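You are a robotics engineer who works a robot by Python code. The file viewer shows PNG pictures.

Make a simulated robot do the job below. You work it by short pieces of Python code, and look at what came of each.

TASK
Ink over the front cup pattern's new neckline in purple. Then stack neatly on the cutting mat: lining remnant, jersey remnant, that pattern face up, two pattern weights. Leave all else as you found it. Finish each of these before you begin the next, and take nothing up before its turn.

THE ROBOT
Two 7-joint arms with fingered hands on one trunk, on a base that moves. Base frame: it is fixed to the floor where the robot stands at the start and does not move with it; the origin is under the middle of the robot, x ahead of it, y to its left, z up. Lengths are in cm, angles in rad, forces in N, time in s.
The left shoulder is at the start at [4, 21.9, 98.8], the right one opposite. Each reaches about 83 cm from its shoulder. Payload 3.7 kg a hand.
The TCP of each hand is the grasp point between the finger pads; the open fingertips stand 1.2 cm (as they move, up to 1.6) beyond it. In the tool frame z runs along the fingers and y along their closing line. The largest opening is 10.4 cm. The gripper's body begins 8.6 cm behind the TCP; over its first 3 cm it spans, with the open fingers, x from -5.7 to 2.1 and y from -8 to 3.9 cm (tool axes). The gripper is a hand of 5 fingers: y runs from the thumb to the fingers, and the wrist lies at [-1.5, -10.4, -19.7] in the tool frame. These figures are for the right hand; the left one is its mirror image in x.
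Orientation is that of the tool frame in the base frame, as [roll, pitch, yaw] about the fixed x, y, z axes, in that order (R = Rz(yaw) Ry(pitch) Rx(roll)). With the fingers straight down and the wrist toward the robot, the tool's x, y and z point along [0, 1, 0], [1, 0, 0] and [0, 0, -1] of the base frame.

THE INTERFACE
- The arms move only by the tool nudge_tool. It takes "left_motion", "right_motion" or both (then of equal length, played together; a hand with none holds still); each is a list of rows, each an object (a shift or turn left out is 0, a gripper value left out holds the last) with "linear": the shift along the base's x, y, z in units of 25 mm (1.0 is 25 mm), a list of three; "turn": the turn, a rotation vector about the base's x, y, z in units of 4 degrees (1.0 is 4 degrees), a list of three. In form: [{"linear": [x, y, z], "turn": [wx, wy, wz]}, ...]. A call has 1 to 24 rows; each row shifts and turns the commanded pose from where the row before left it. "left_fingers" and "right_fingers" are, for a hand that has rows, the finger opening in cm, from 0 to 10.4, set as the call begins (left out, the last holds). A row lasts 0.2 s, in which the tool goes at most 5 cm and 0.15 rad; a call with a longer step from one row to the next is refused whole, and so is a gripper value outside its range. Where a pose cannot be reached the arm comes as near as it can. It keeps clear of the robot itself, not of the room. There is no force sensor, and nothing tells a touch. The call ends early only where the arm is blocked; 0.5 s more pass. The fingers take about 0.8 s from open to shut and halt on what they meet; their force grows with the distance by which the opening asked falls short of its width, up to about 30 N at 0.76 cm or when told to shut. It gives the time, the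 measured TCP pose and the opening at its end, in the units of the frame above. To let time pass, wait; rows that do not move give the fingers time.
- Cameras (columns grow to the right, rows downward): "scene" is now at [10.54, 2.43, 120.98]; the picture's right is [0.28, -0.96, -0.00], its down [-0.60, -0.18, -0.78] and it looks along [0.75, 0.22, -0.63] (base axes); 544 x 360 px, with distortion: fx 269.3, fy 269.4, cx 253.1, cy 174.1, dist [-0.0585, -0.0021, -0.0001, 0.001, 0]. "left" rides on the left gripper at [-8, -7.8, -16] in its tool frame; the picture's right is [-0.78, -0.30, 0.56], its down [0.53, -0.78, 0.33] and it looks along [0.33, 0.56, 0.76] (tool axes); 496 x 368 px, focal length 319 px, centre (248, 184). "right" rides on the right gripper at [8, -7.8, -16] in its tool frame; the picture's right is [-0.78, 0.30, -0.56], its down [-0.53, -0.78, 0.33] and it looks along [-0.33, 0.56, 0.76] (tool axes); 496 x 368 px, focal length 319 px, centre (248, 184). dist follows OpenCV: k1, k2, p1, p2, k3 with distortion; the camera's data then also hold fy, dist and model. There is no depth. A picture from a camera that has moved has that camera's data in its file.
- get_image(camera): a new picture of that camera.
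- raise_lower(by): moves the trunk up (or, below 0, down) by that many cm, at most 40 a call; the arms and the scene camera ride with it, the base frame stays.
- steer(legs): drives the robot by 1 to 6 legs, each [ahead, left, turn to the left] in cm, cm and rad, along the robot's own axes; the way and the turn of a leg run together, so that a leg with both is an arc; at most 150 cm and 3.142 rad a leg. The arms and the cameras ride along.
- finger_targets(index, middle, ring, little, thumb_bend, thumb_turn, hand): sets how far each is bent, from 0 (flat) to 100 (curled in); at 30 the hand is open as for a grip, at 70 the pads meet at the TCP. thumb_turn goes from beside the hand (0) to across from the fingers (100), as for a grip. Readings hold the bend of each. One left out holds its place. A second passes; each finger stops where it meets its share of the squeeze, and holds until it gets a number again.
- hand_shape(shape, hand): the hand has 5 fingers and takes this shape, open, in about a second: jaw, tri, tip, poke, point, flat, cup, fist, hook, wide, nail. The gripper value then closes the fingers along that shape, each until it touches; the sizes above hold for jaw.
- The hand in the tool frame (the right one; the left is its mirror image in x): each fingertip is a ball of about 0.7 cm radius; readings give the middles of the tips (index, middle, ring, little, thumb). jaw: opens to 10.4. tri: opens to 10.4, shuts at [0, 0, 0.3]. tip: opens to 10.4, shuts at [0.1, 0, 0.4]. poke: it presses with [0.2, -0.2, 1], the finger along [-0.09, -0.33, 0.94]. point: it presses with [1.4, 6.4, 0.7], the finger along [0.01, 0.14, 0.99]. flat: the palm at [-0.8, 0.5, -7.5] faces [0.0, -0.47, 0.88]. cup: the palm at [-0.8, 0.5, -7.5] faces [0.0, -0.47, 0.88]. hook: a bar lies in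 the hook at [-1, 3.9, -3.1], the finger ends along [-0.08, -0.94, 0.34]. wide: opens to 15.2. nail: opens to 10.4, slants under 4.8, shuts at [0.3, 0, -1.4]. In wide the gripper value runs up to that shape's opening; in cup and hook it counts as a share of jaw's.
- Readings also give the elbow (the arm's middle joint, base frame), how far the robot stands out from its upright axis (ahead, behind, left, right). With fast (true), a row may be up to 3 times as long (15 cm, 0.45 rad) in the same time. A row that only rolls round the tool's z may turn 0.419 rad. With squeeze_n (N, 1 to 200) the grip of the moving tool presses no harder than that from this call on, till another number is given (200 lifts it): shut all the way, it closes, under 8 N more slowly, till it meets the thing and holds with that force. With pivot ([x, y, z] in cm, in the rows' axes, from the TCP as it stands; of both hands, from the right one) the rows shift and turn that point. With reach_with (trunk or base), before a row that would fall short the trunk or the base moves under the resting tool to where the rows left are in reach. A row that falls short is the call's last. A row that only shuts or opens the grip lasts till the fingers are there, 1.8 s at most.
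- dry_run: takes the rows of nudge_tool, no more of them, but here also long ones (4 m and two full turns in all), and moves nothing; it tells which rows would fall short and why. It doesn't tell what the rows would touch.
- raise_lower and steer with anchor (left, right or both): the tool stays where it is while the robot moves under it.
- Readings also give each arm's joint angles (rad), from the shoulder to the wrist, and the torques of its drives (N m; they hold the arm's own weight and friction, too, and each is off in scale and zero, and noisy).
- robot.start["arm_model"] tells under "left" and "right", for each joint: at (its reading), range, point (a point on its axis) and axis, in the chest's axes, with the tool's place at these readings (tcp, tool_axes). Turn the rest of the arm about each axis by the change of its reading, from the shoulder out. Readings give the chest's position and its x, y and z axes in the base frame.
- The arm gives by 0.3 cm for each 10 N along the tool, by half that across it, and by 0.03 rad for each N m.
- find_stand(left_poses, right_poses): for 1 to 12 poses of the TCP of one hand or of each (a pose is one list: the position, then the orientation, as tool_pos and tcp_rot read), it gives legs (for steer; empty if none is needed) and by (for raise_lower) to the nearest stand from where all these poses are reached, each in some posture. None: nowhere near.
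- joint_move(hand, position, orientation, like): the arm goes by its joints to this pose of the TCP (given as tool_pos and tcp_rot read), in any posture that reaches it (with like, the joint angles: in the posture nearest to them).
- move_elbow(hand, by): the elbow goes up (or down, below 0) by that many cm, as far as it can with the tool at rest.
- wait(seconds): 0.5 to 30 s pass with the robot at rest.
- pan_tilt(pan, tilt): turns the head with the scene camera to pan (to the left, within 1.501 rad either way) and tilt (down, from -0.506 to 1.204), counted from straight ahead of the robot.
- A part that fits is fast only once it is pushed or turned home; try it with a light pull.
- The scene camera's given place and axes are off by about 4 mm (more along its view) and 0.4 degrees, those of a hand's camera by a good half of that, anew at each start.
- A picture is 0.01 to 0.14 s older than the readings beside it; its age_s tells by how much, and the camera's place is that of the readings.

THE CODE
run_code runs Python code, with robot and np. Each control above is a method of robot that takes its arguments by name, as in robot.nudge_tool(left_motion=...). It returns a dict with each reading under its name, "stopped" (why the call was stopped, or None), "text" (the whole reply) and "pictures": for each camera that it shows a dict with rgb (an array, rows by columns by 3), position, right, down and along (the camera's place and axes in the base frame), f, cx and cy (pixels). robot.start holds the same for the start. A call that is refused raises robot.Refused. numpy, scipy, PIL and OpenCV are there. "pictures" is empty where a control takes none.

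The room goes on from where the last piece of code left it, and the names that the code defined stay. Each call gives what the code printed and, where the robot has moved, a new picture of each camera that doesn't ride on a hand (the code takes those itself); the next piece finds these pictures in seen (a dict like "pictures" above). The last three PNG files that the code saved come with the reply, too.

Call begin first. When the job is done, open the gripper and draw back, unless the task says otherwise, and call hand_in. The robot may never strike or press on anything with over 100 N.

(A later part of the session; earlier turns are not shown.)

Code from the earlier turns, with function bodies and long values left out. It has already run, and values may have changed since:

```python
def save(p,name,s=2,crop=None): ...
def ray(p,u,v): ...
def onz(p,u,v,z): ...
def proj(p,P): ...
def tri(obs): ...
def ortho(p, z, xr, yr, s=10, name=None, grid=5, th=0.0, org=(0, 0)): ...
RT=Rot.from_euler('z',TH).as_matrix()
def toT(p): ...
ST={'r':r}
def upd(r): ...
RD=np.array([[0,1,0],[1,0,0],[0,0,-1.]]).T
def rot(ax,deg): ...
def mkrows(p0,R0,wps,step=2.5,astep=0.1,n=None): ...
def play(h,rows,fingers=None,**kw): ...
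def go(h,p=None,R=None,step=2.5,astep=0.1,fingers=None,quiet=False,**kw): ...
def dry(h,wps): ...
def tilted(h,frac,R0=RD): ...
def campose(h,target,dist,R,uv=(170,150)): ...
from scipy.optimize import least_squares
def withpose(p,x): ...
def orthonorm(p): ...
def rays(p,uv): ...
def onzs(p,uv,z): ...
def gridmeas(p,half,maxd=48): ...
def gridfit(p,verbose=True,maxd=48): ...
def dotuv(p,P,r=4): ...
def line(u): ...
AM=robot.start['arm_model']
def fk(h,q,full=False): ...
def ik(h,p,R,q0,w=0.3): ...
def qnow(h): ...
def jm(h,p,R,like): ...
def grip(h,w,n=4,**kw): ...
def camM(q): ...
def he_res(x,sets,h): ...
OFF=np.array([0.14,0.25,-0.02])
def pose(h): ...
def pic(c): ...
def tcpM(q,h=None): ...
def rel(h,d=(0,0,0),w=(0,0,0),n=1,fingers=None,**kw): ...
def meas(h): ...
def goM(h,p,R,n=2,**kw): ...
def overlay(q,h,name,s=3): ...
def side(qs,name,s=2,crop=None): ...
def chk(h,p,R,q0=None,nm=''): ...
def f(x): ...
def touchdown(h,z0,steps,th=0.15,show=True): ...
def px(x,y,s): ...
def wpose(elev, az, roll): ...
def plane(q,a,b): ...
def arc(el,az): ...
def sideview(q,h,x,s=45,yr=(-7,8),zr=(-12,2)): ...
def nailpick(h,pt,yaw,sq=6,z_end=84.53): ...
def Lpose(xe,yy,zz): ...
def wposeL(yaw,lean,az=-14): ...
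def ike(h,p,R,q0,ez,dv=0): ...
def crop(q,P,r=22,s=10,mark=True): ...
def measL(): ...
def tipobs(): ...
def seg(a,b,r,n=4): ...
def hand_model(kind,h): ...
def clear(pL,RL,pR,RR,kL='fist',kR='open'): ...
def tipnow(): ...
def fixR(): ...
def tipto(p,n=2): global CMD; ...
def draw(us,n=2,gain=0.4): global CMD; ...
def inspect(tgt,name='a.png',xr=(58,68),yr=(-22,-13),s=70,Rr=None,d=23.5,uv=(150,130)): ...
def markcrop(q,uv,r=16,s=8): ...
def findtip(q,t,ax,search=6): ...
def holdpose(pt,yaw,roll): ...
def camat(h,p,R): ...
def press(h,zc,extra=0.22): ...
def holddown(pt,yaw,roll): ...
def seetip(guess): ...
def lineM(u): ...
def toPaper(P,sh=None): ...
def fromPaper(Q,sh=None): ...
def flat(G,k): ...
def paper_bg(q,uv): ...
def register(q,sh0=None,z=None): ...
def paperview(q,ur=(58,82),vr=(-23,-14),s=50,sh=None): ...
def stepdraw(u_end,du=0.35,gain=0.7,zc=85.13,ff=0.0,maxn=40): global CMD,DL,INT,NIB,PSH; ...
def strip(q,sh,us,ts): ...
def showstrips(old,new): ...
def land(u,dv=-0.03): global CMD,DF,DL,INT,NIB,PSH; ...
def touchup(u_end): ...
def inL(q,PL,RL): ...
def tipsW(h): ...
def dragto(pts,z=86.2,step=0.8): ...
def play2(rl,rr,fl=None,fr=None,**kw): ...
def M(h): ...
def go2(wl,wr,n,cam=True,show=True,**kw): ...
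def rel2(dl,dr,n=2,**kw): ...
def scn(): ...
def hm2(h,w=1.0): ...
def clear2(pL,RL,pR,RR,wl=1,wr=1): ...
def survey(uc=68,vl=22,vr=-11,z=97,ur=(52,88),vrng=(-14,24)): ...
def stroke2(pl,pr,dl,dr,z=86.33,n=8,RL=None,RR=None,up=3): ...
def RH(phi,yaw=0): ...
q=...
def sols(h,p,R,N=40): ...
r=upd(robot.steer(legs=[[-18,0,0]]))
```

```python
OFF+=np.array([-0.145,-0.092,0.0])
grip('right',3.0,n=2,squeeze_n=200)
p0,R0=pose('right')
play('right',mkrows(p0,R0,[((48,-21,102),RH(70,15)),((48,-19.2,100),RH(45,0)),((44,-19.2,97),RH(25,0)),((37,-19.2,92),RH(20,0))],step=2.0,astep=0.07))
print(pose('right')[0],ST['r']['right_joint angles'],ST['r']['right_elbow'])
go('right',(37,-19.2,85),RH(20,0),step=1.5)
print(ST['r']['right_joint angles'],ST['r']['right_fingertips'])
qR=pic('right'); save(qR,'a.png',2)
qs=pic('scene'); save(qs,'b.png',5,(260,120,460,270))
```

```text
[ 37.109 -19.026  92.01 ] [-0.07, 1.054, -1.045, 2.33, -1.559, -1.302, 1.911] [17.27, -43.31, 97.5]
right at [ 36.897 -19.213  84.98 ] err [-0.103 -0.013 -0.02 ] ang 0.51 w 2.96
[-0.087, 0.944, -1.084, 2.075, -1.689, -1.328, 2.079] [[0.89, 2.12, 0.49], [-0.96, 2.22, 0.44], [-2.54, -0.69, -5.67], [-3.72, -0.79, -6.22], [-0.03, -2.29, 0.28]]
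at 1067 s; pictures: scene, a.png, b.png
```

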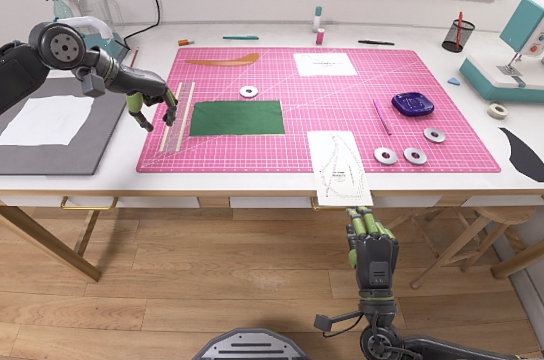

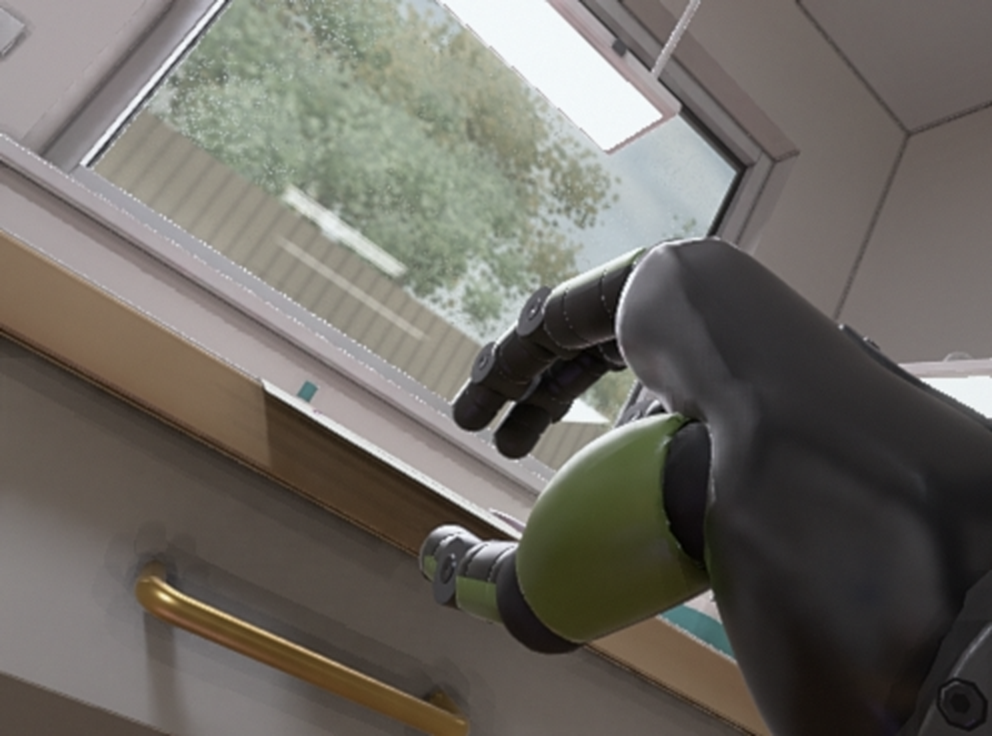

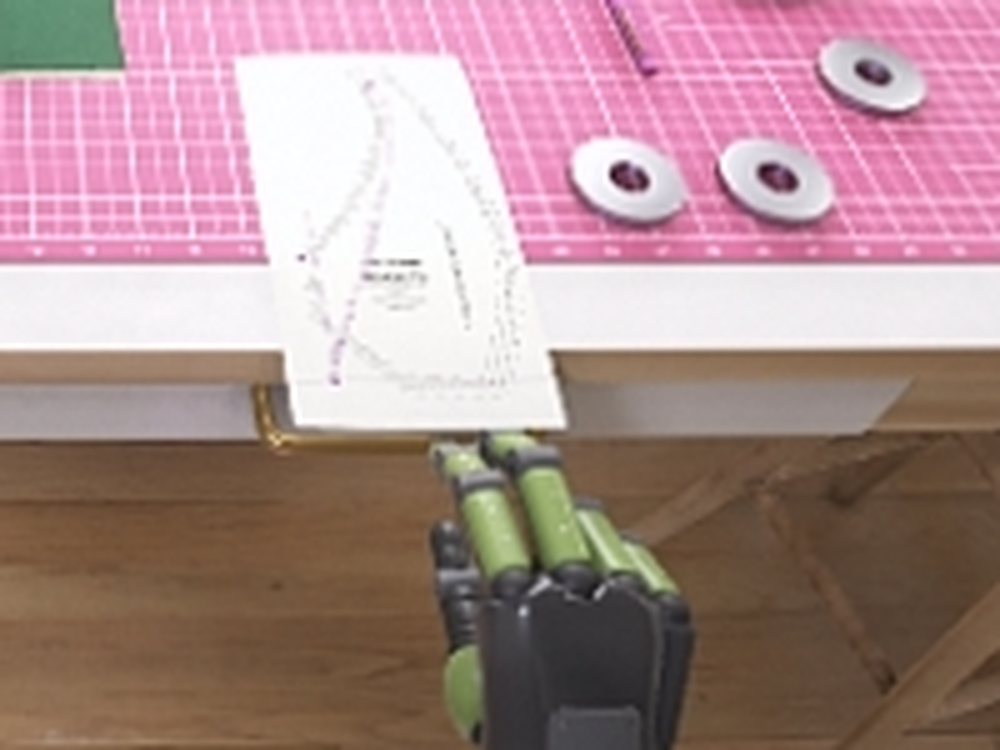

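```python
o,d=ray(qR,130.8,189.8); t=(41.4-o[0])/d[0]; print('corner',o+t*d)
o,d=ray(qR,215,242); t=(41.4-o[0])/d[0]; print('edge',o+t*d)
go('right',(40.3,-19.2,84.85),RH(20,0),step=0.8)
q0=pic('right')
go('right',(42.7,-19.2,84.85),RH(20,0),step=0.5)
qR=pic('right'); side([q0,qR],'a.png',2)
qs=pic('scene'); save(qs,'b.png',5,(260,120,460,270))
```

```text
corner [ 41.4   -12.765  84.636]
edge [ 41.4   -19.661  84.502]
right at [ 40.33  -19.319  84.81 ] err [ 0.03  -0.119 -0.04 ] ang 0.25 w 2.96
right at [ 42.738 -19.046  84.79 ] err [ 0.038  0.154 -0.06 ] ang 0.29 w 2.96
at 1071 s; pictures: scene, a.png, b.png
```

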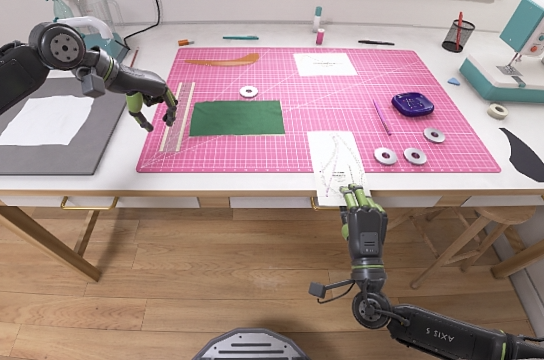

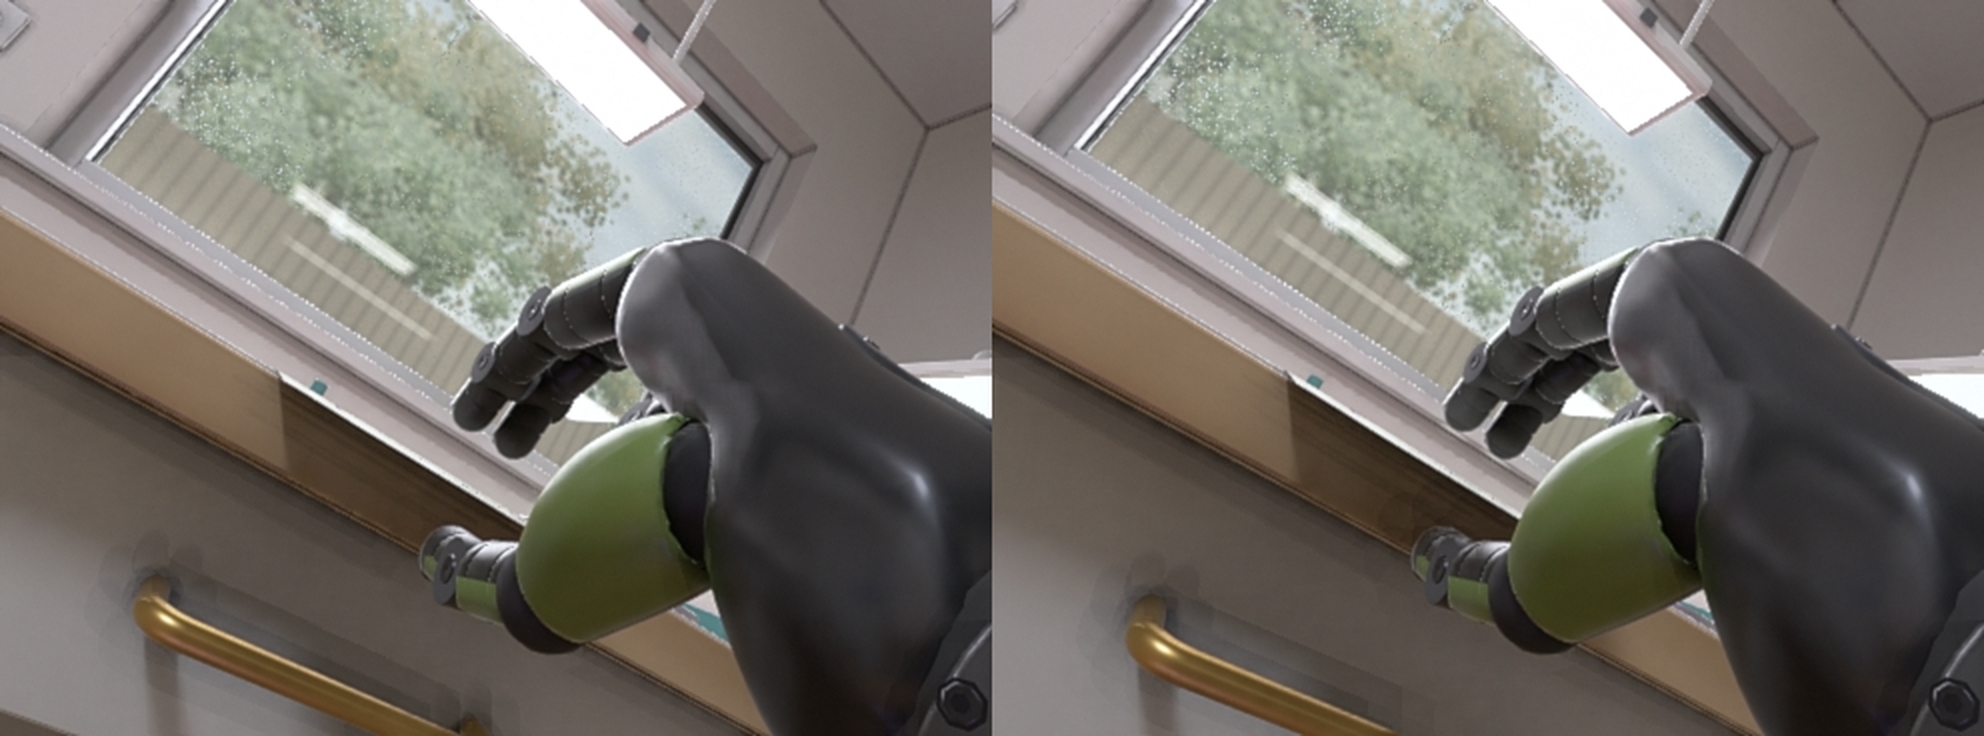

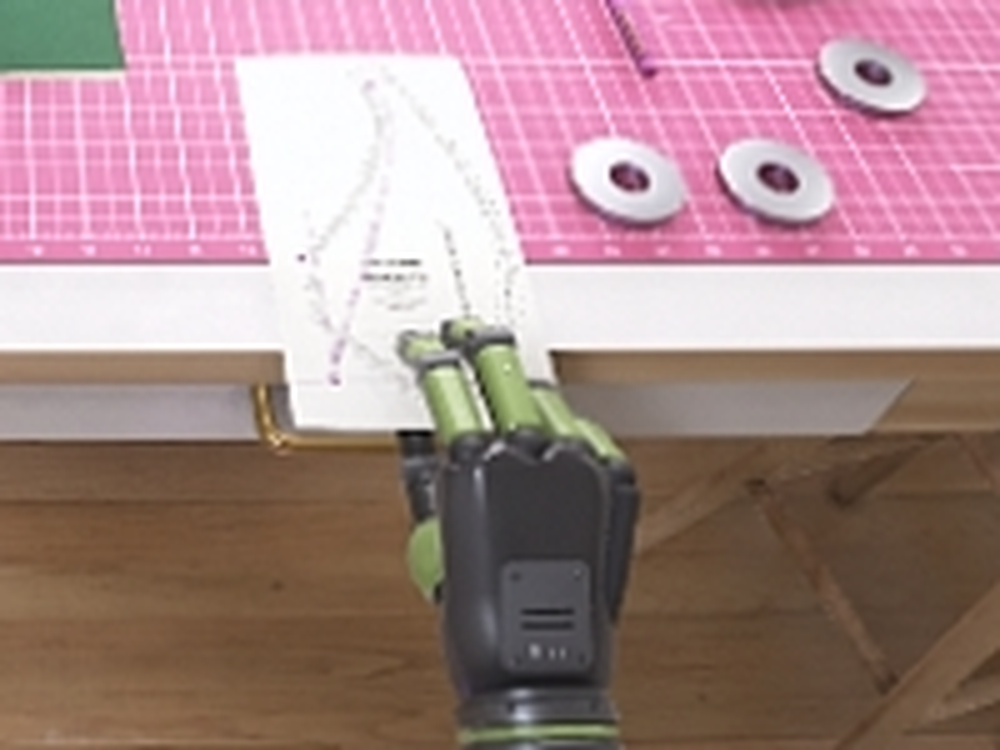

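```python
go('right',(43.0,-19.2,85.3),RH(18,0),step=0.3)
r=grip('right',0,n=8,squeeze_n=4); print(r['right_fingertips'],r['right_grip_width'])
q0=pic('right')
rel('right',(0.3,0,3),n=6)
r=ST['r']; print(r['right_fingertips'],r['right_grip_width'])
qR=pic('right'); side([q0,qR],'a.png',2)
qs=pic('scene'); save(qs,'b.png',5,(260,110,460,260))
```

```text
right at [ 42.896 -19.323  85.47 ] err [-0.104 -0.123  0.17 ] ang 0.37 w 2.96
[[0.91, 0.24, 0.41], [-0.76, 0.22, 0.51], [-2.46, -0.64, -6.27], [-3.55, -0.67, -6.78], [0.04, -0.86, 0.39]] 0.0
[[0.91, 0.24, 0.41], [-0.76, 0.22, 0.51], [-2.46, -0.64, -6.27], [-3.72, -0.72, -6.83], [0.04, -0.86, 0.39]] 0.0
at 1076 s; pictures: scene, a.png, b.png
```

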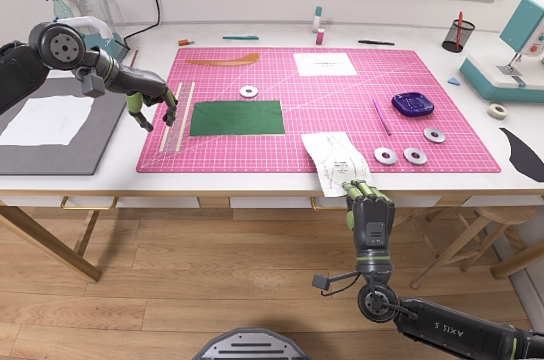

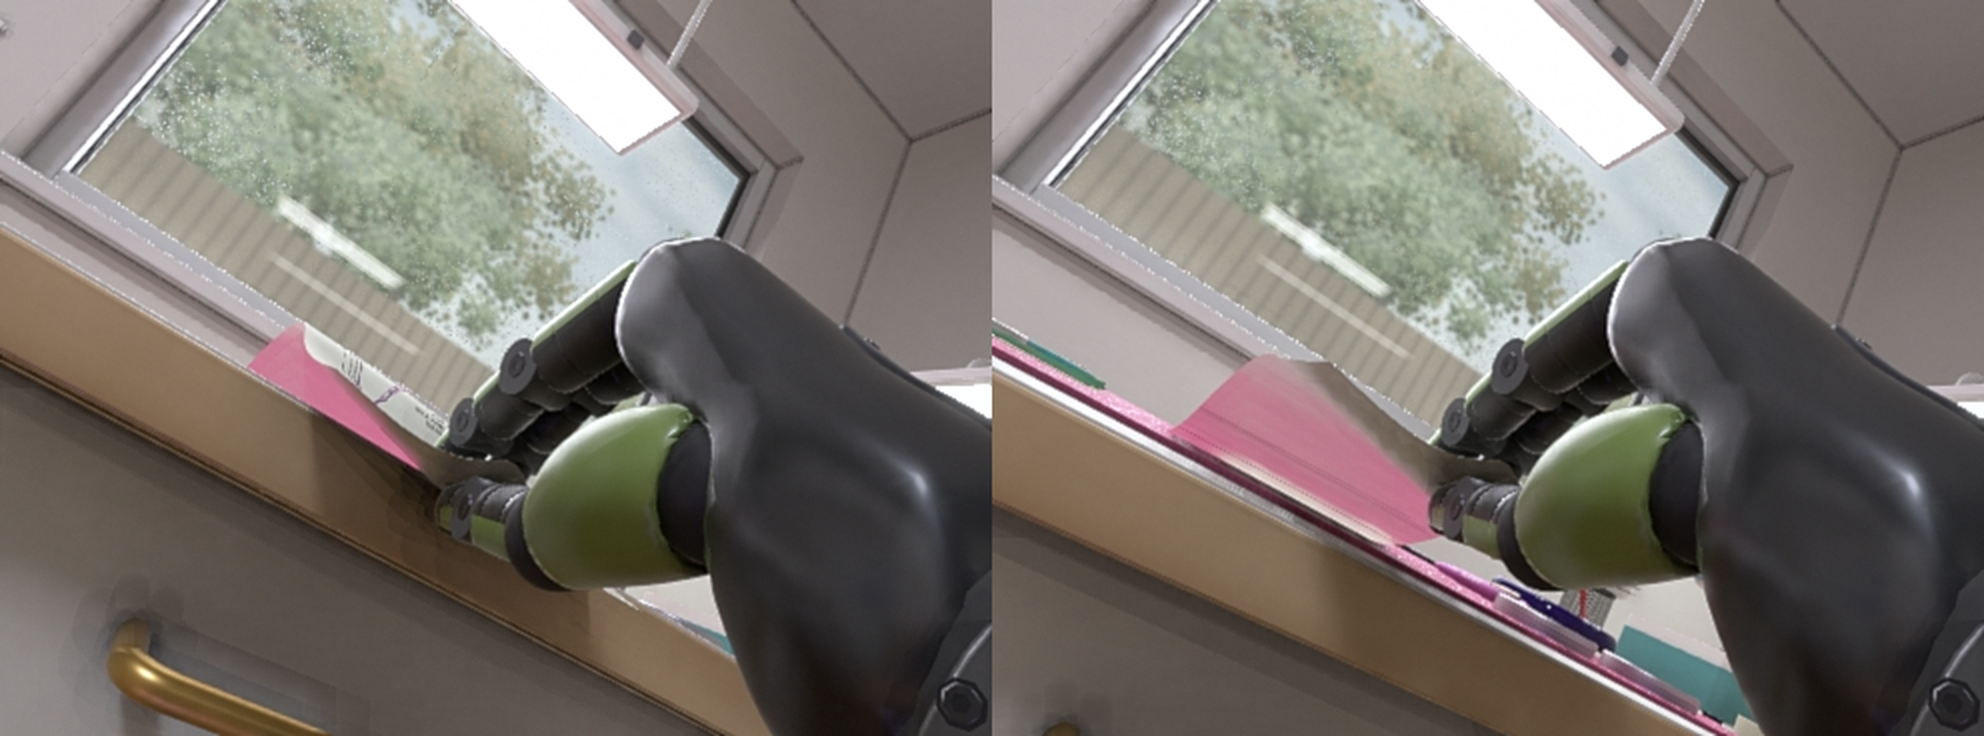

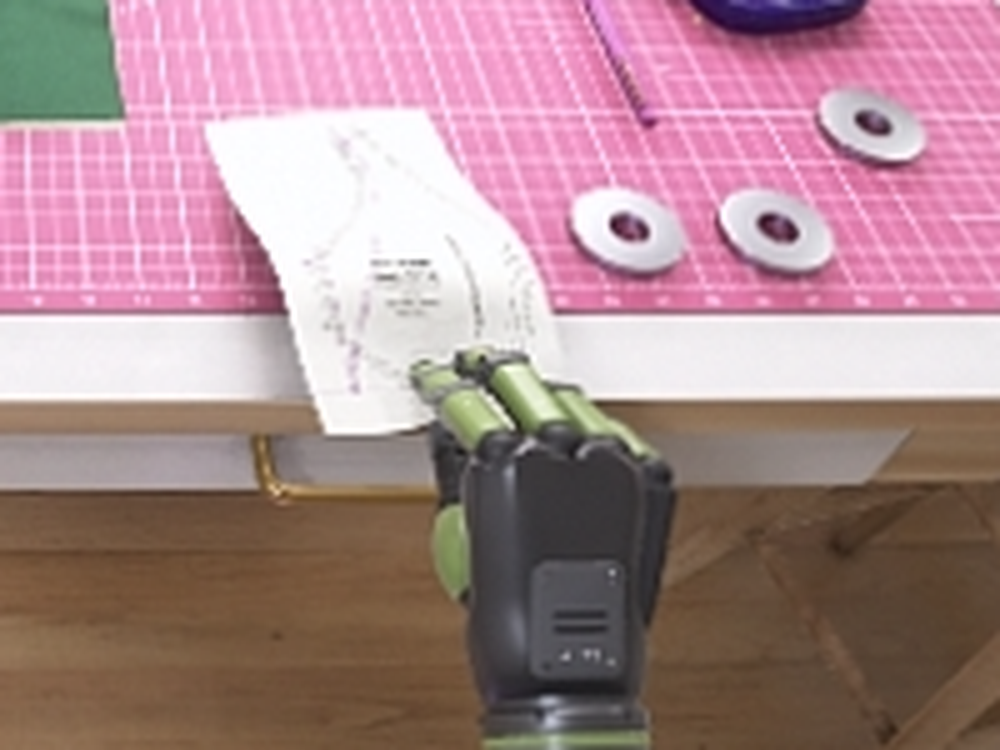

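```python
p0,R0=pose('right')
play('right',mkrows(p0,R0,[((45,-19.2,95),RH(18,0)),((48,-19,103),RH(18,8)),((50,-18,108),RH(18,15))],step=1.5,astep=0.07))
r=ST['r']; print(pose('right')[0],r['right_joint angles'],r['right_fingertips'])
qR=pic('right'); save(qR,'a.png',2)
qs=pic('scene'); save(qs,'b.png',4,(230,50,480,240))
```

```text
[ 50.073 -18.282 107.89 ] [0.457, 1.197, -0.775, 2.339, -0.894, -0.763, 1.888] [[0.91, 0.24, 0.41], [-0.81, 0.2, 0.58], [-2.46, -0.64, -6.27], [-3.72, -0.72, -6.83], [0.04, -0.86, 0.39]]
at 1080 s; pictures: scene, a.png, b.png
```

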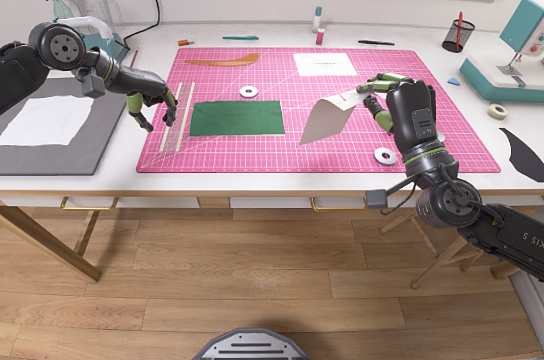

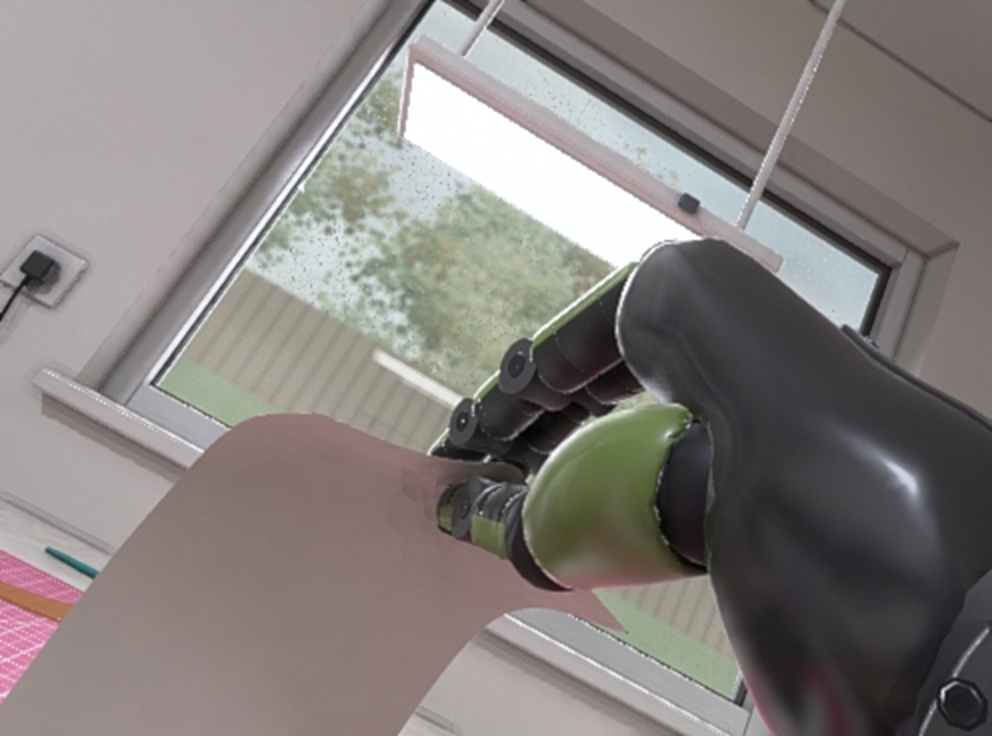

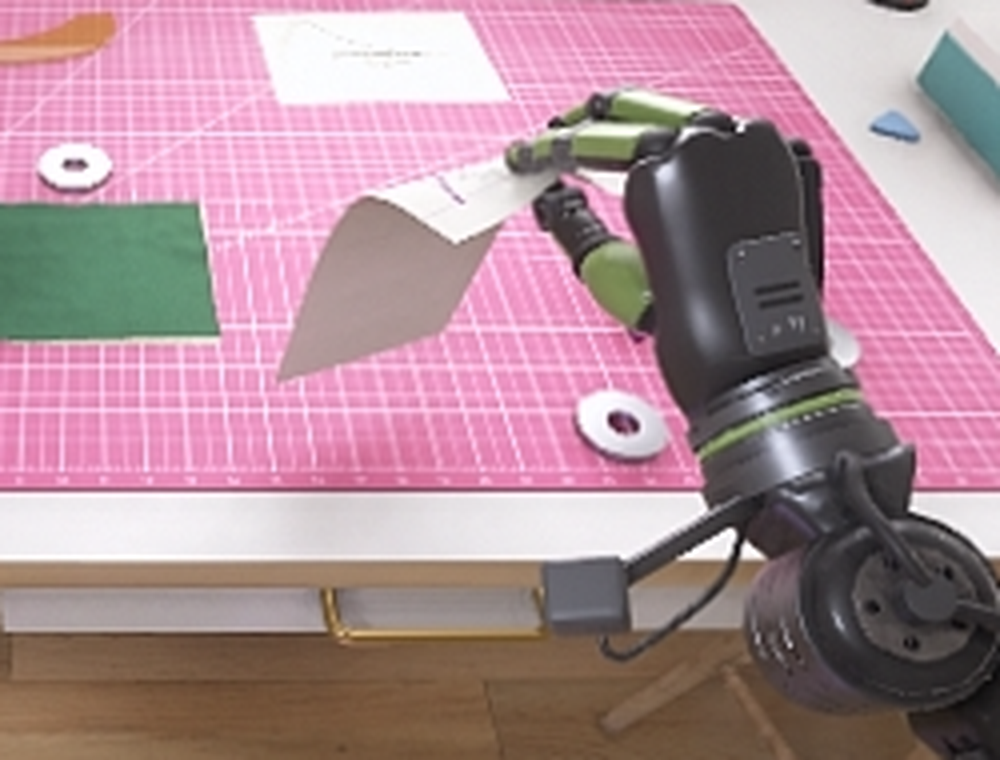

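```python
go('left',(52,31,98),rot('z',-70)@RD)
r=upd(robot.steer(legs=[[18,0,0]]))
print(r['robot x, y, heading'],RT.T@np.array(r['chest position'])+OFF)
print(pose('left')[0],pose('right')[0])
qL=gridfit(pic('left')); save(qL,'a.png',2)
dry('right',[((68,-12,108),RH(22,40)),((69,-2,108),RH(26,65)),((69.9,9,108),RH(30,86)),((69.9,3,97),RH(38,86)),((69.9,-4.2,88),RH(45,86))])
```

```text
left at [51.814 31.019 97.98 ] err [-0.186  0.019 -0.02 ] ang 0.41 w 2.36
[17.29, 6.9, 0.294] [ 18.7     2.132 114.85 ]
[70.151 31.026 97.86 ] [ 68.393 -18.228 107.8  ]
n 193 inl 192 med 0.0025 dp [0.167 0.099 0.082] dr deg [ 0.     0.034 -0.115]
every row is in reach
right fingertips at the last pose, as now bent (base frame): [[67.3, 16.1, 88.0], [68.9, 16.6, 87.8], [71.8, 11.8, 92.1], [73.0, 11.5, 92.4], [68.3, 15.6, 87.3]]
at 1085 s; pictures: scene, a.png
```

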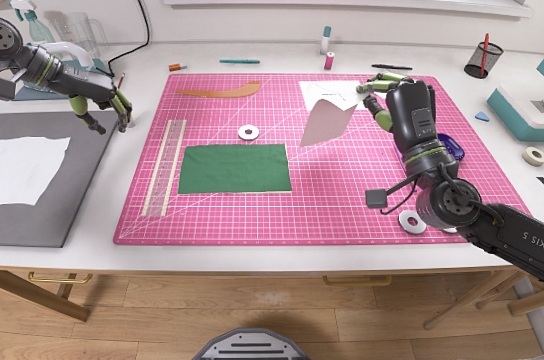

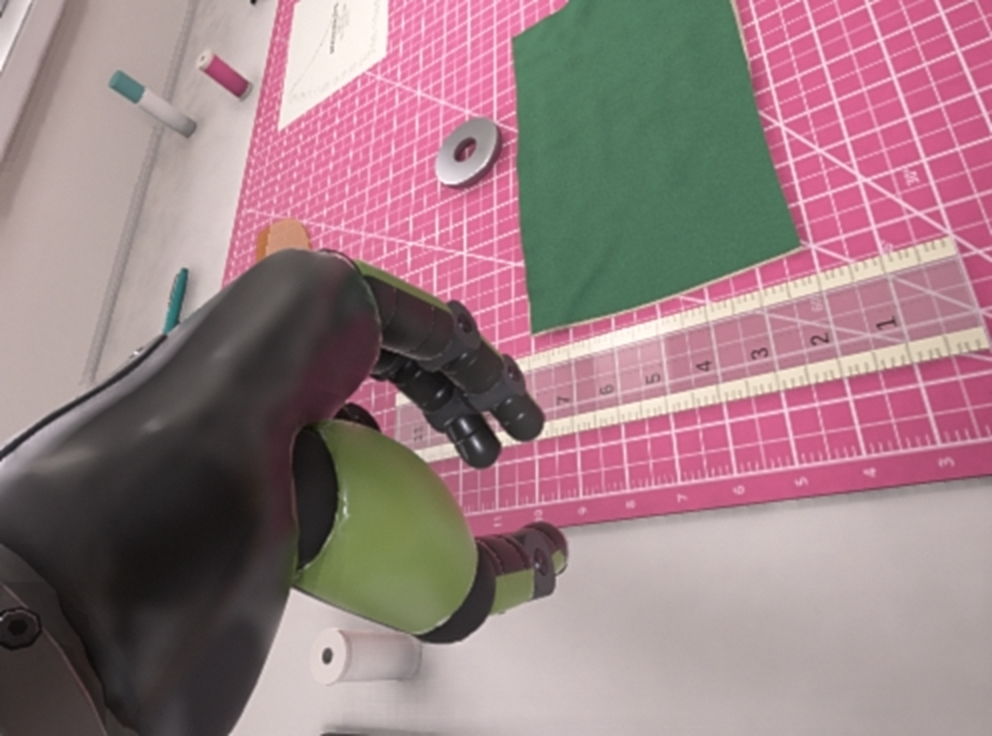

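```python
OFF+=np.array([0.167,0.099,0.03])
p0,R0=pose('right')
r=play('right',mkrows(p0,R0,[((68,-12,108.5),RH(20,40))],step=1.5,astep=0.06)); print(pose('right')[0],r['right_joint angles'])
p0,R0=pose('right')
r=play('right',mkrows(p0,R0,[((69,-2,108.5),RH(22,65))],step=1.5,astep=0.06)); print(pose('right')[0],r['right_joint angles'])
p0,R0=pose('right')
r=play('right',mkrows(p0,R0,[((69.9,8,108.5),RH(22,86))],step=1.5,astep=0.06)); print(pose('right')[0],r['right_joint angles'],r['right_fingertips'])
upd(robot.wait(seconds=1))
qL,_,_=M('left'); qR=pic('right'); side([qL,qR],'a.png',2)
qs=pic('scene'); save(qs,'b.png',4,(130,30,380,220))
```

```text
[ 67.969 -11.963 108.51 ] [0.461, 1.115, -0.625, 2.192, -1.278, -0.208, 2.424]
[ 69.051  -1.902 108.47 ] [0.543, 0.562, -0.393, 1.885, -1.138, 0.572, 2.159]
[ 70.174   7.979 108.53 ] [0.789, 0.255, -0.504, 1.47, -0.997, 0.934, 1.979] [[0.8, 0.15, 0.19], [-0.81, 0.2, 0.58], [-2.46, -0.64, -6.27], [-3.72, -0.72, -6.83], [0.04, -0.86, 0.39]]
at 1092 s; pictures: scene, a.png, b.png
```

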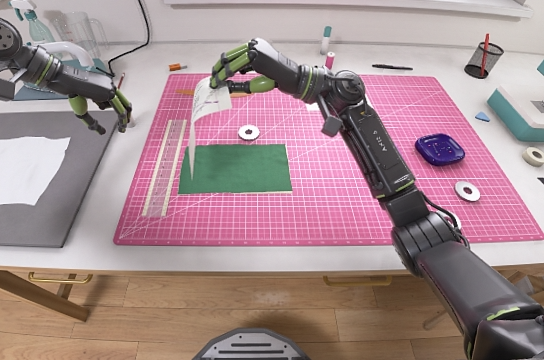

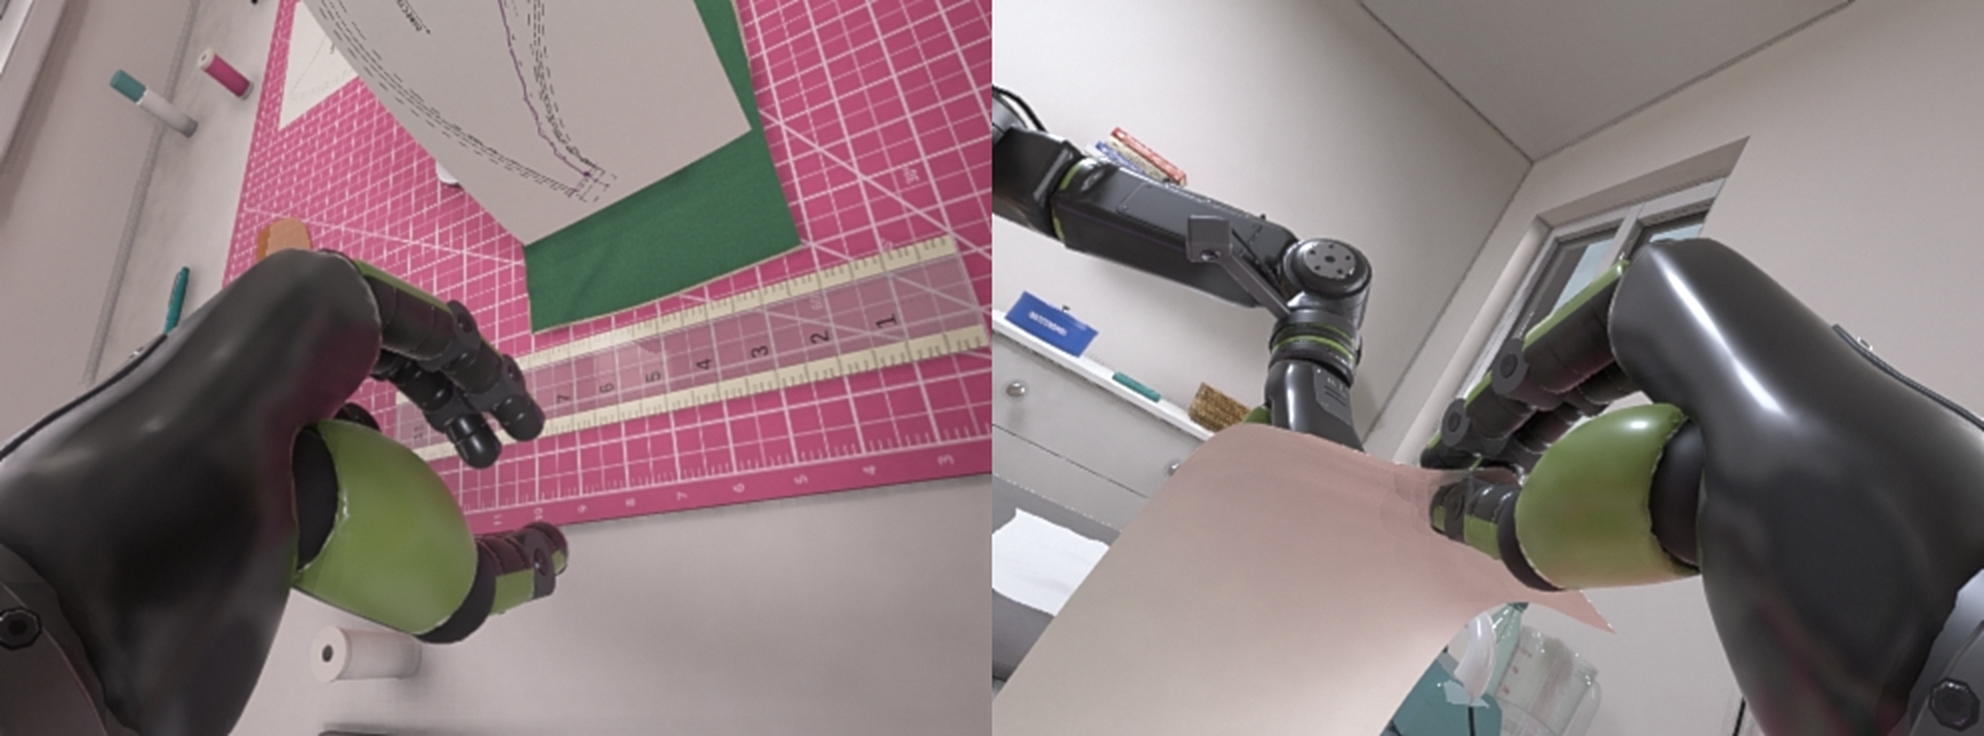

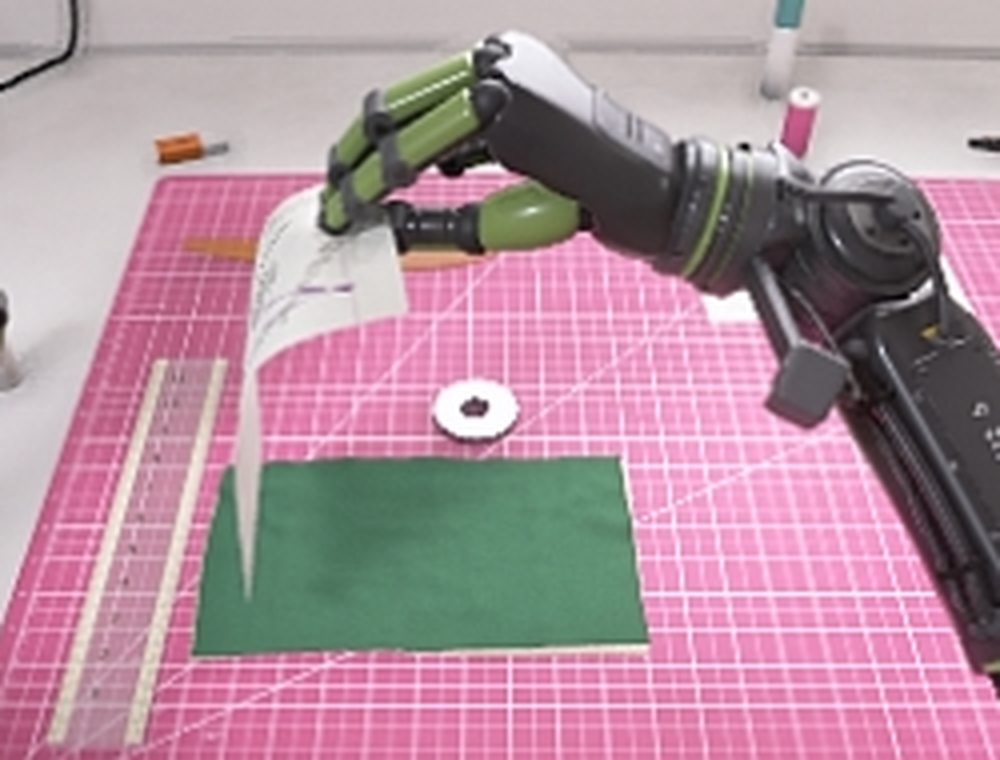

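```python
def scenefit(q,pts):
    q=orthonorm(q)
    def res(x):
        qq=withpose(q,x); return np.r_[np.concatenate([proj(qq,P)-np.array(uv) for P,uv in pts]),x[:3]*1.0,x[3:]*100]
    s=least_squares(res,np.zeros(6)); print('pts fit',s.x,np.abs(s.fun[:2*len(pts)]).max()); return withpose(q,s.x),s.x
f=lambda x,y:(130+(x+.5)/4-.5,30+(y+.5)/4-.5)
qs1,SX=scenefit(qs,[((62.0,18.55,85.35),f(192,658)),((62.3,-7.1,85.35),f(649,652)),((77.7,-6.6,85.4),f(619,457)),((81.6,2.6,86.05),f(476,407))])
A,e=tri([(qL,375.3,63.8),(qs1,*f(248,605))]); print(A,e)
o,d=ray(qL,262.8,121.8)
ts=np.linspace(20,50,3000); Pp=o+ts[:,None]*d; dd=np.linalg.norm(Pp-A,axis=1); i=np.where(np.abs(dd-12.5)<0.01)[0]; print(Pp[i[0]],Pp[i[-1]])
print('elbow',RT.T@np.array(ST['r']['right_elbow']))
q=qnow('right')
for nm,p,R in [('g',(69.9,9,104),RH(26,86)),('h',(69.9,2,95),RH(36,86)),('i',(69.9,-4.2,87.6),RH(45,86))]:
    q=chk('right',p,R,q,nm)
```

```text
pts fit [-0.304 -0.569  0.153 -0.002  0.    -0.006] 0.4347116307765191
[62.446 14.569 89.835] [0.098, 0.098]
[70.357 21.523 96.58 ] [74.903 15.232 88.907]
elbow [ 45.73  -26.962  94.32 ]
g right [ 0.76  0.25 -0.54  1.43 -1.03  0.95  1.92] 0.0 elbow [ 45.2 -26.6  93.5]
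h right [ 0.68  0.39 -0.54  1.37 -1.03  1.1   1.83] 0.0 elbow [ 42.8 -31.   92.9]
i right [ 0.65  0.48 -0.56  1.25 -1.06  1.21  1.72] 0.0 elbow [ 41.5 -33.6  93.2]
at 1092 s; pictures: none, as the robot has not moved
```

```python
upd(robot.move_elbow(hand='right',by=6)); print(RT.T@np.array(ST['r']['right_elbow']),ST['r']['right_joint angles'])
p0,R0=pose('right')
play('right',mkrows(p0,R0,[((70.5,11.6,106),RH(22,86.5))],step=0.8))
upd(robot.wait(seconds=0.8))
p0,R0=pose('right')
play('right',mkrows(p0,R0,[((70.5,11.4,104.7),RH(22,86.5)),((70.4,8.6,103.2),RH(23,86.5)),((70.3,4.8,100),RH(25,86.5))],step=0.6))
print(pose('right')[0],RT.T@np.array(ST['r']['right_elbow']))
qL,_,_=M('left'); qR=pic('right'); side([qL,qR],'a.png',2)
qs=pic('scene'); save(qs,'b.png',4,(130,30,380,220))
```

```text
[ 47.769 -33.206 100.66 ] [1.011, 0.485, -0.956, 1.471, -0.414, 0.71, 1.639]
[ 70.507   4.76  100.12 ] [ 45.328 -33.939  97.48 ]
at 1101 s; pictures: scene, a.png, b.png
```

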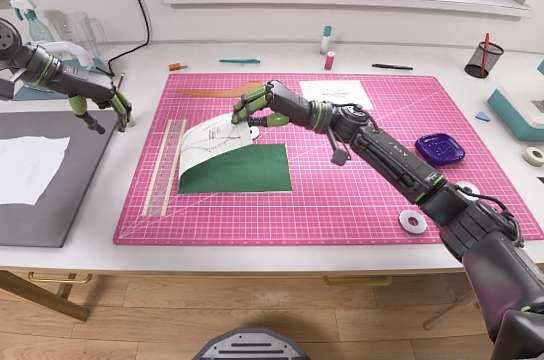

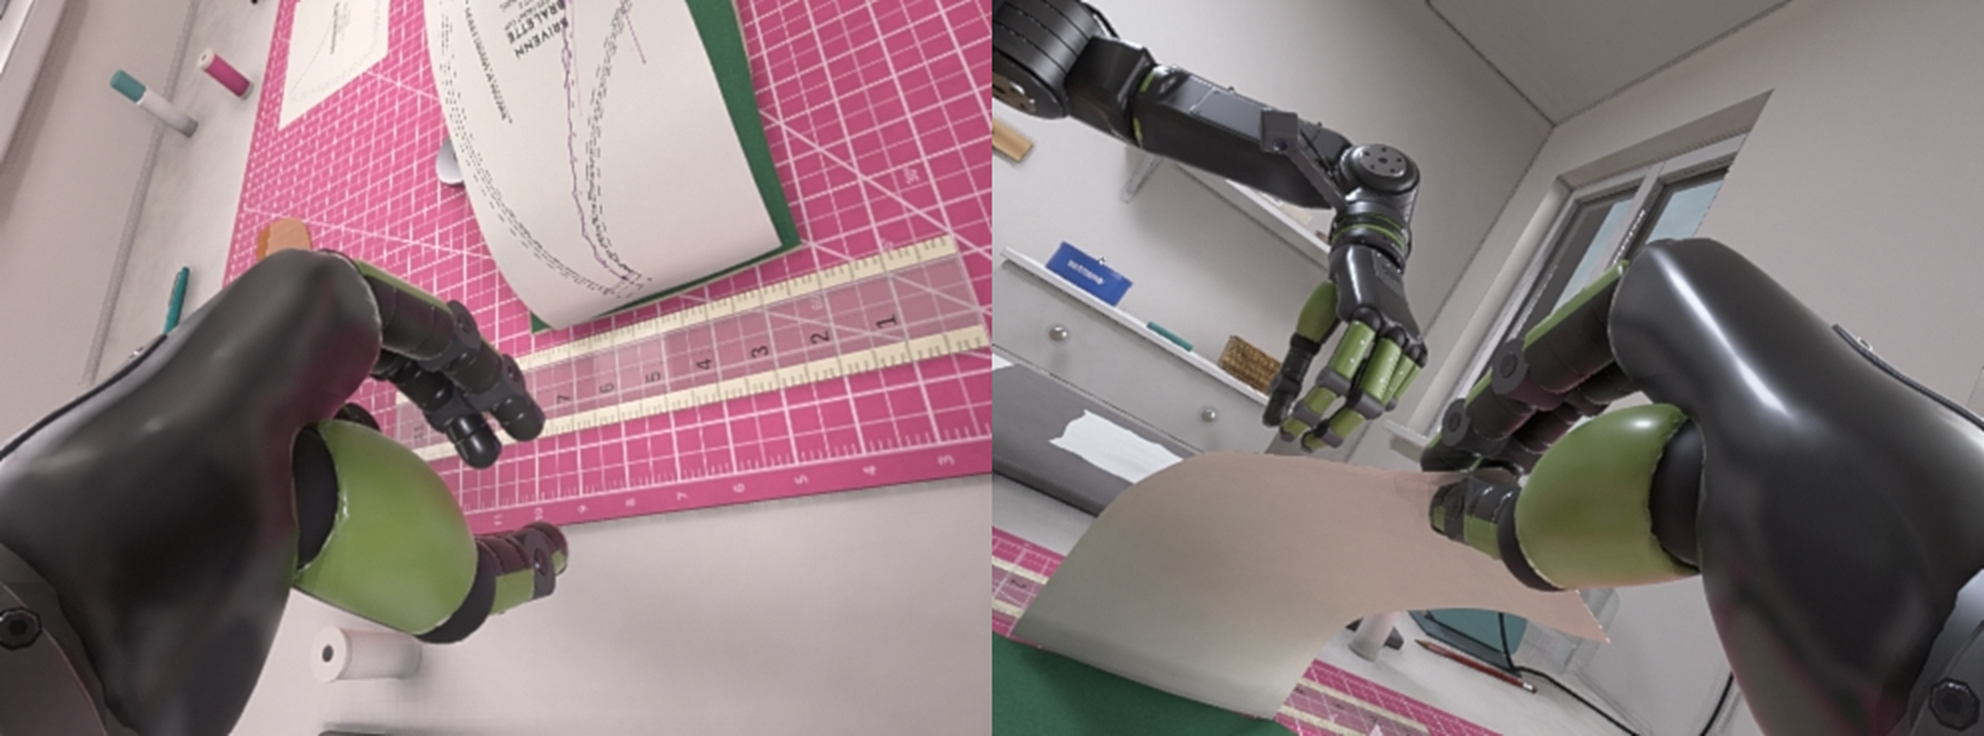

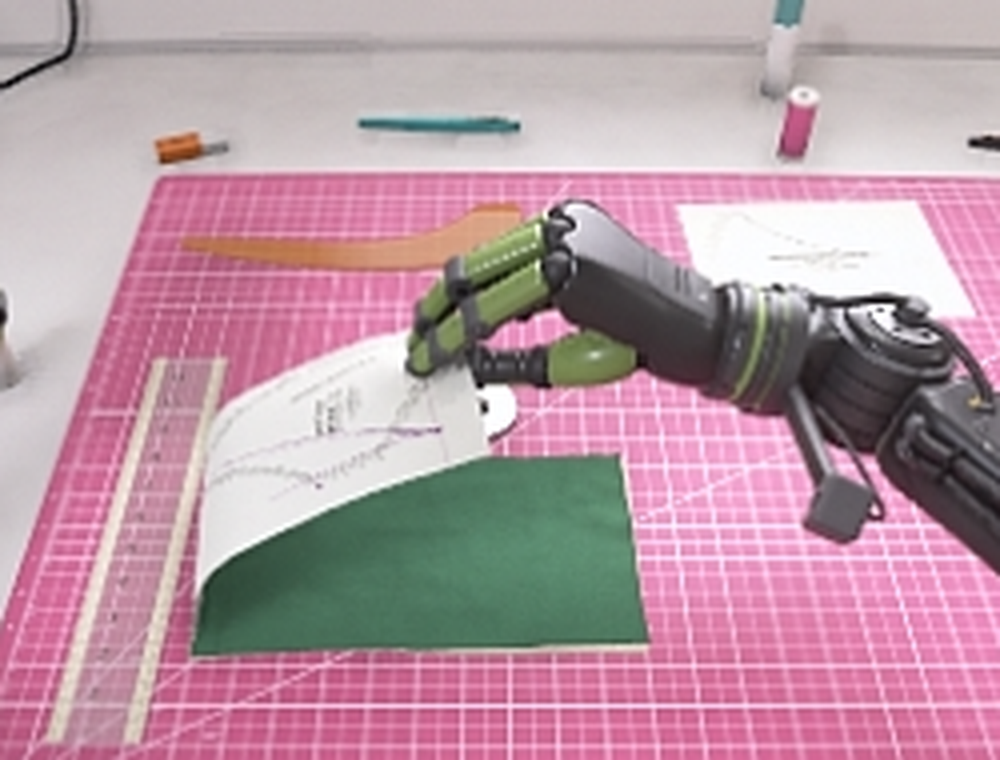

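```python
p0,R0=pose('right')
play('right',mkrows(p0,R0,[((70.3,2.0,99.2),RH(29,86.5)),((70.2,-1.0,95),RH(34,86.5))],step=0.6,astep=0.03))
print(pose('right')[0],RT.T@np.array(ST['r']['right_elbow']))
qL,_,_=M('left'); qR=pic('right'); side([qL,qR],'a.png',2)
qs=pic('scene'); save(qs,'b.png',4,(130,60,380,250))
```

```text
[69.999 -0.86  94.94 ] [ 43.817 -37.359  98.87 ]
at 1104 s; pictures: scene, a.png, b.png
```

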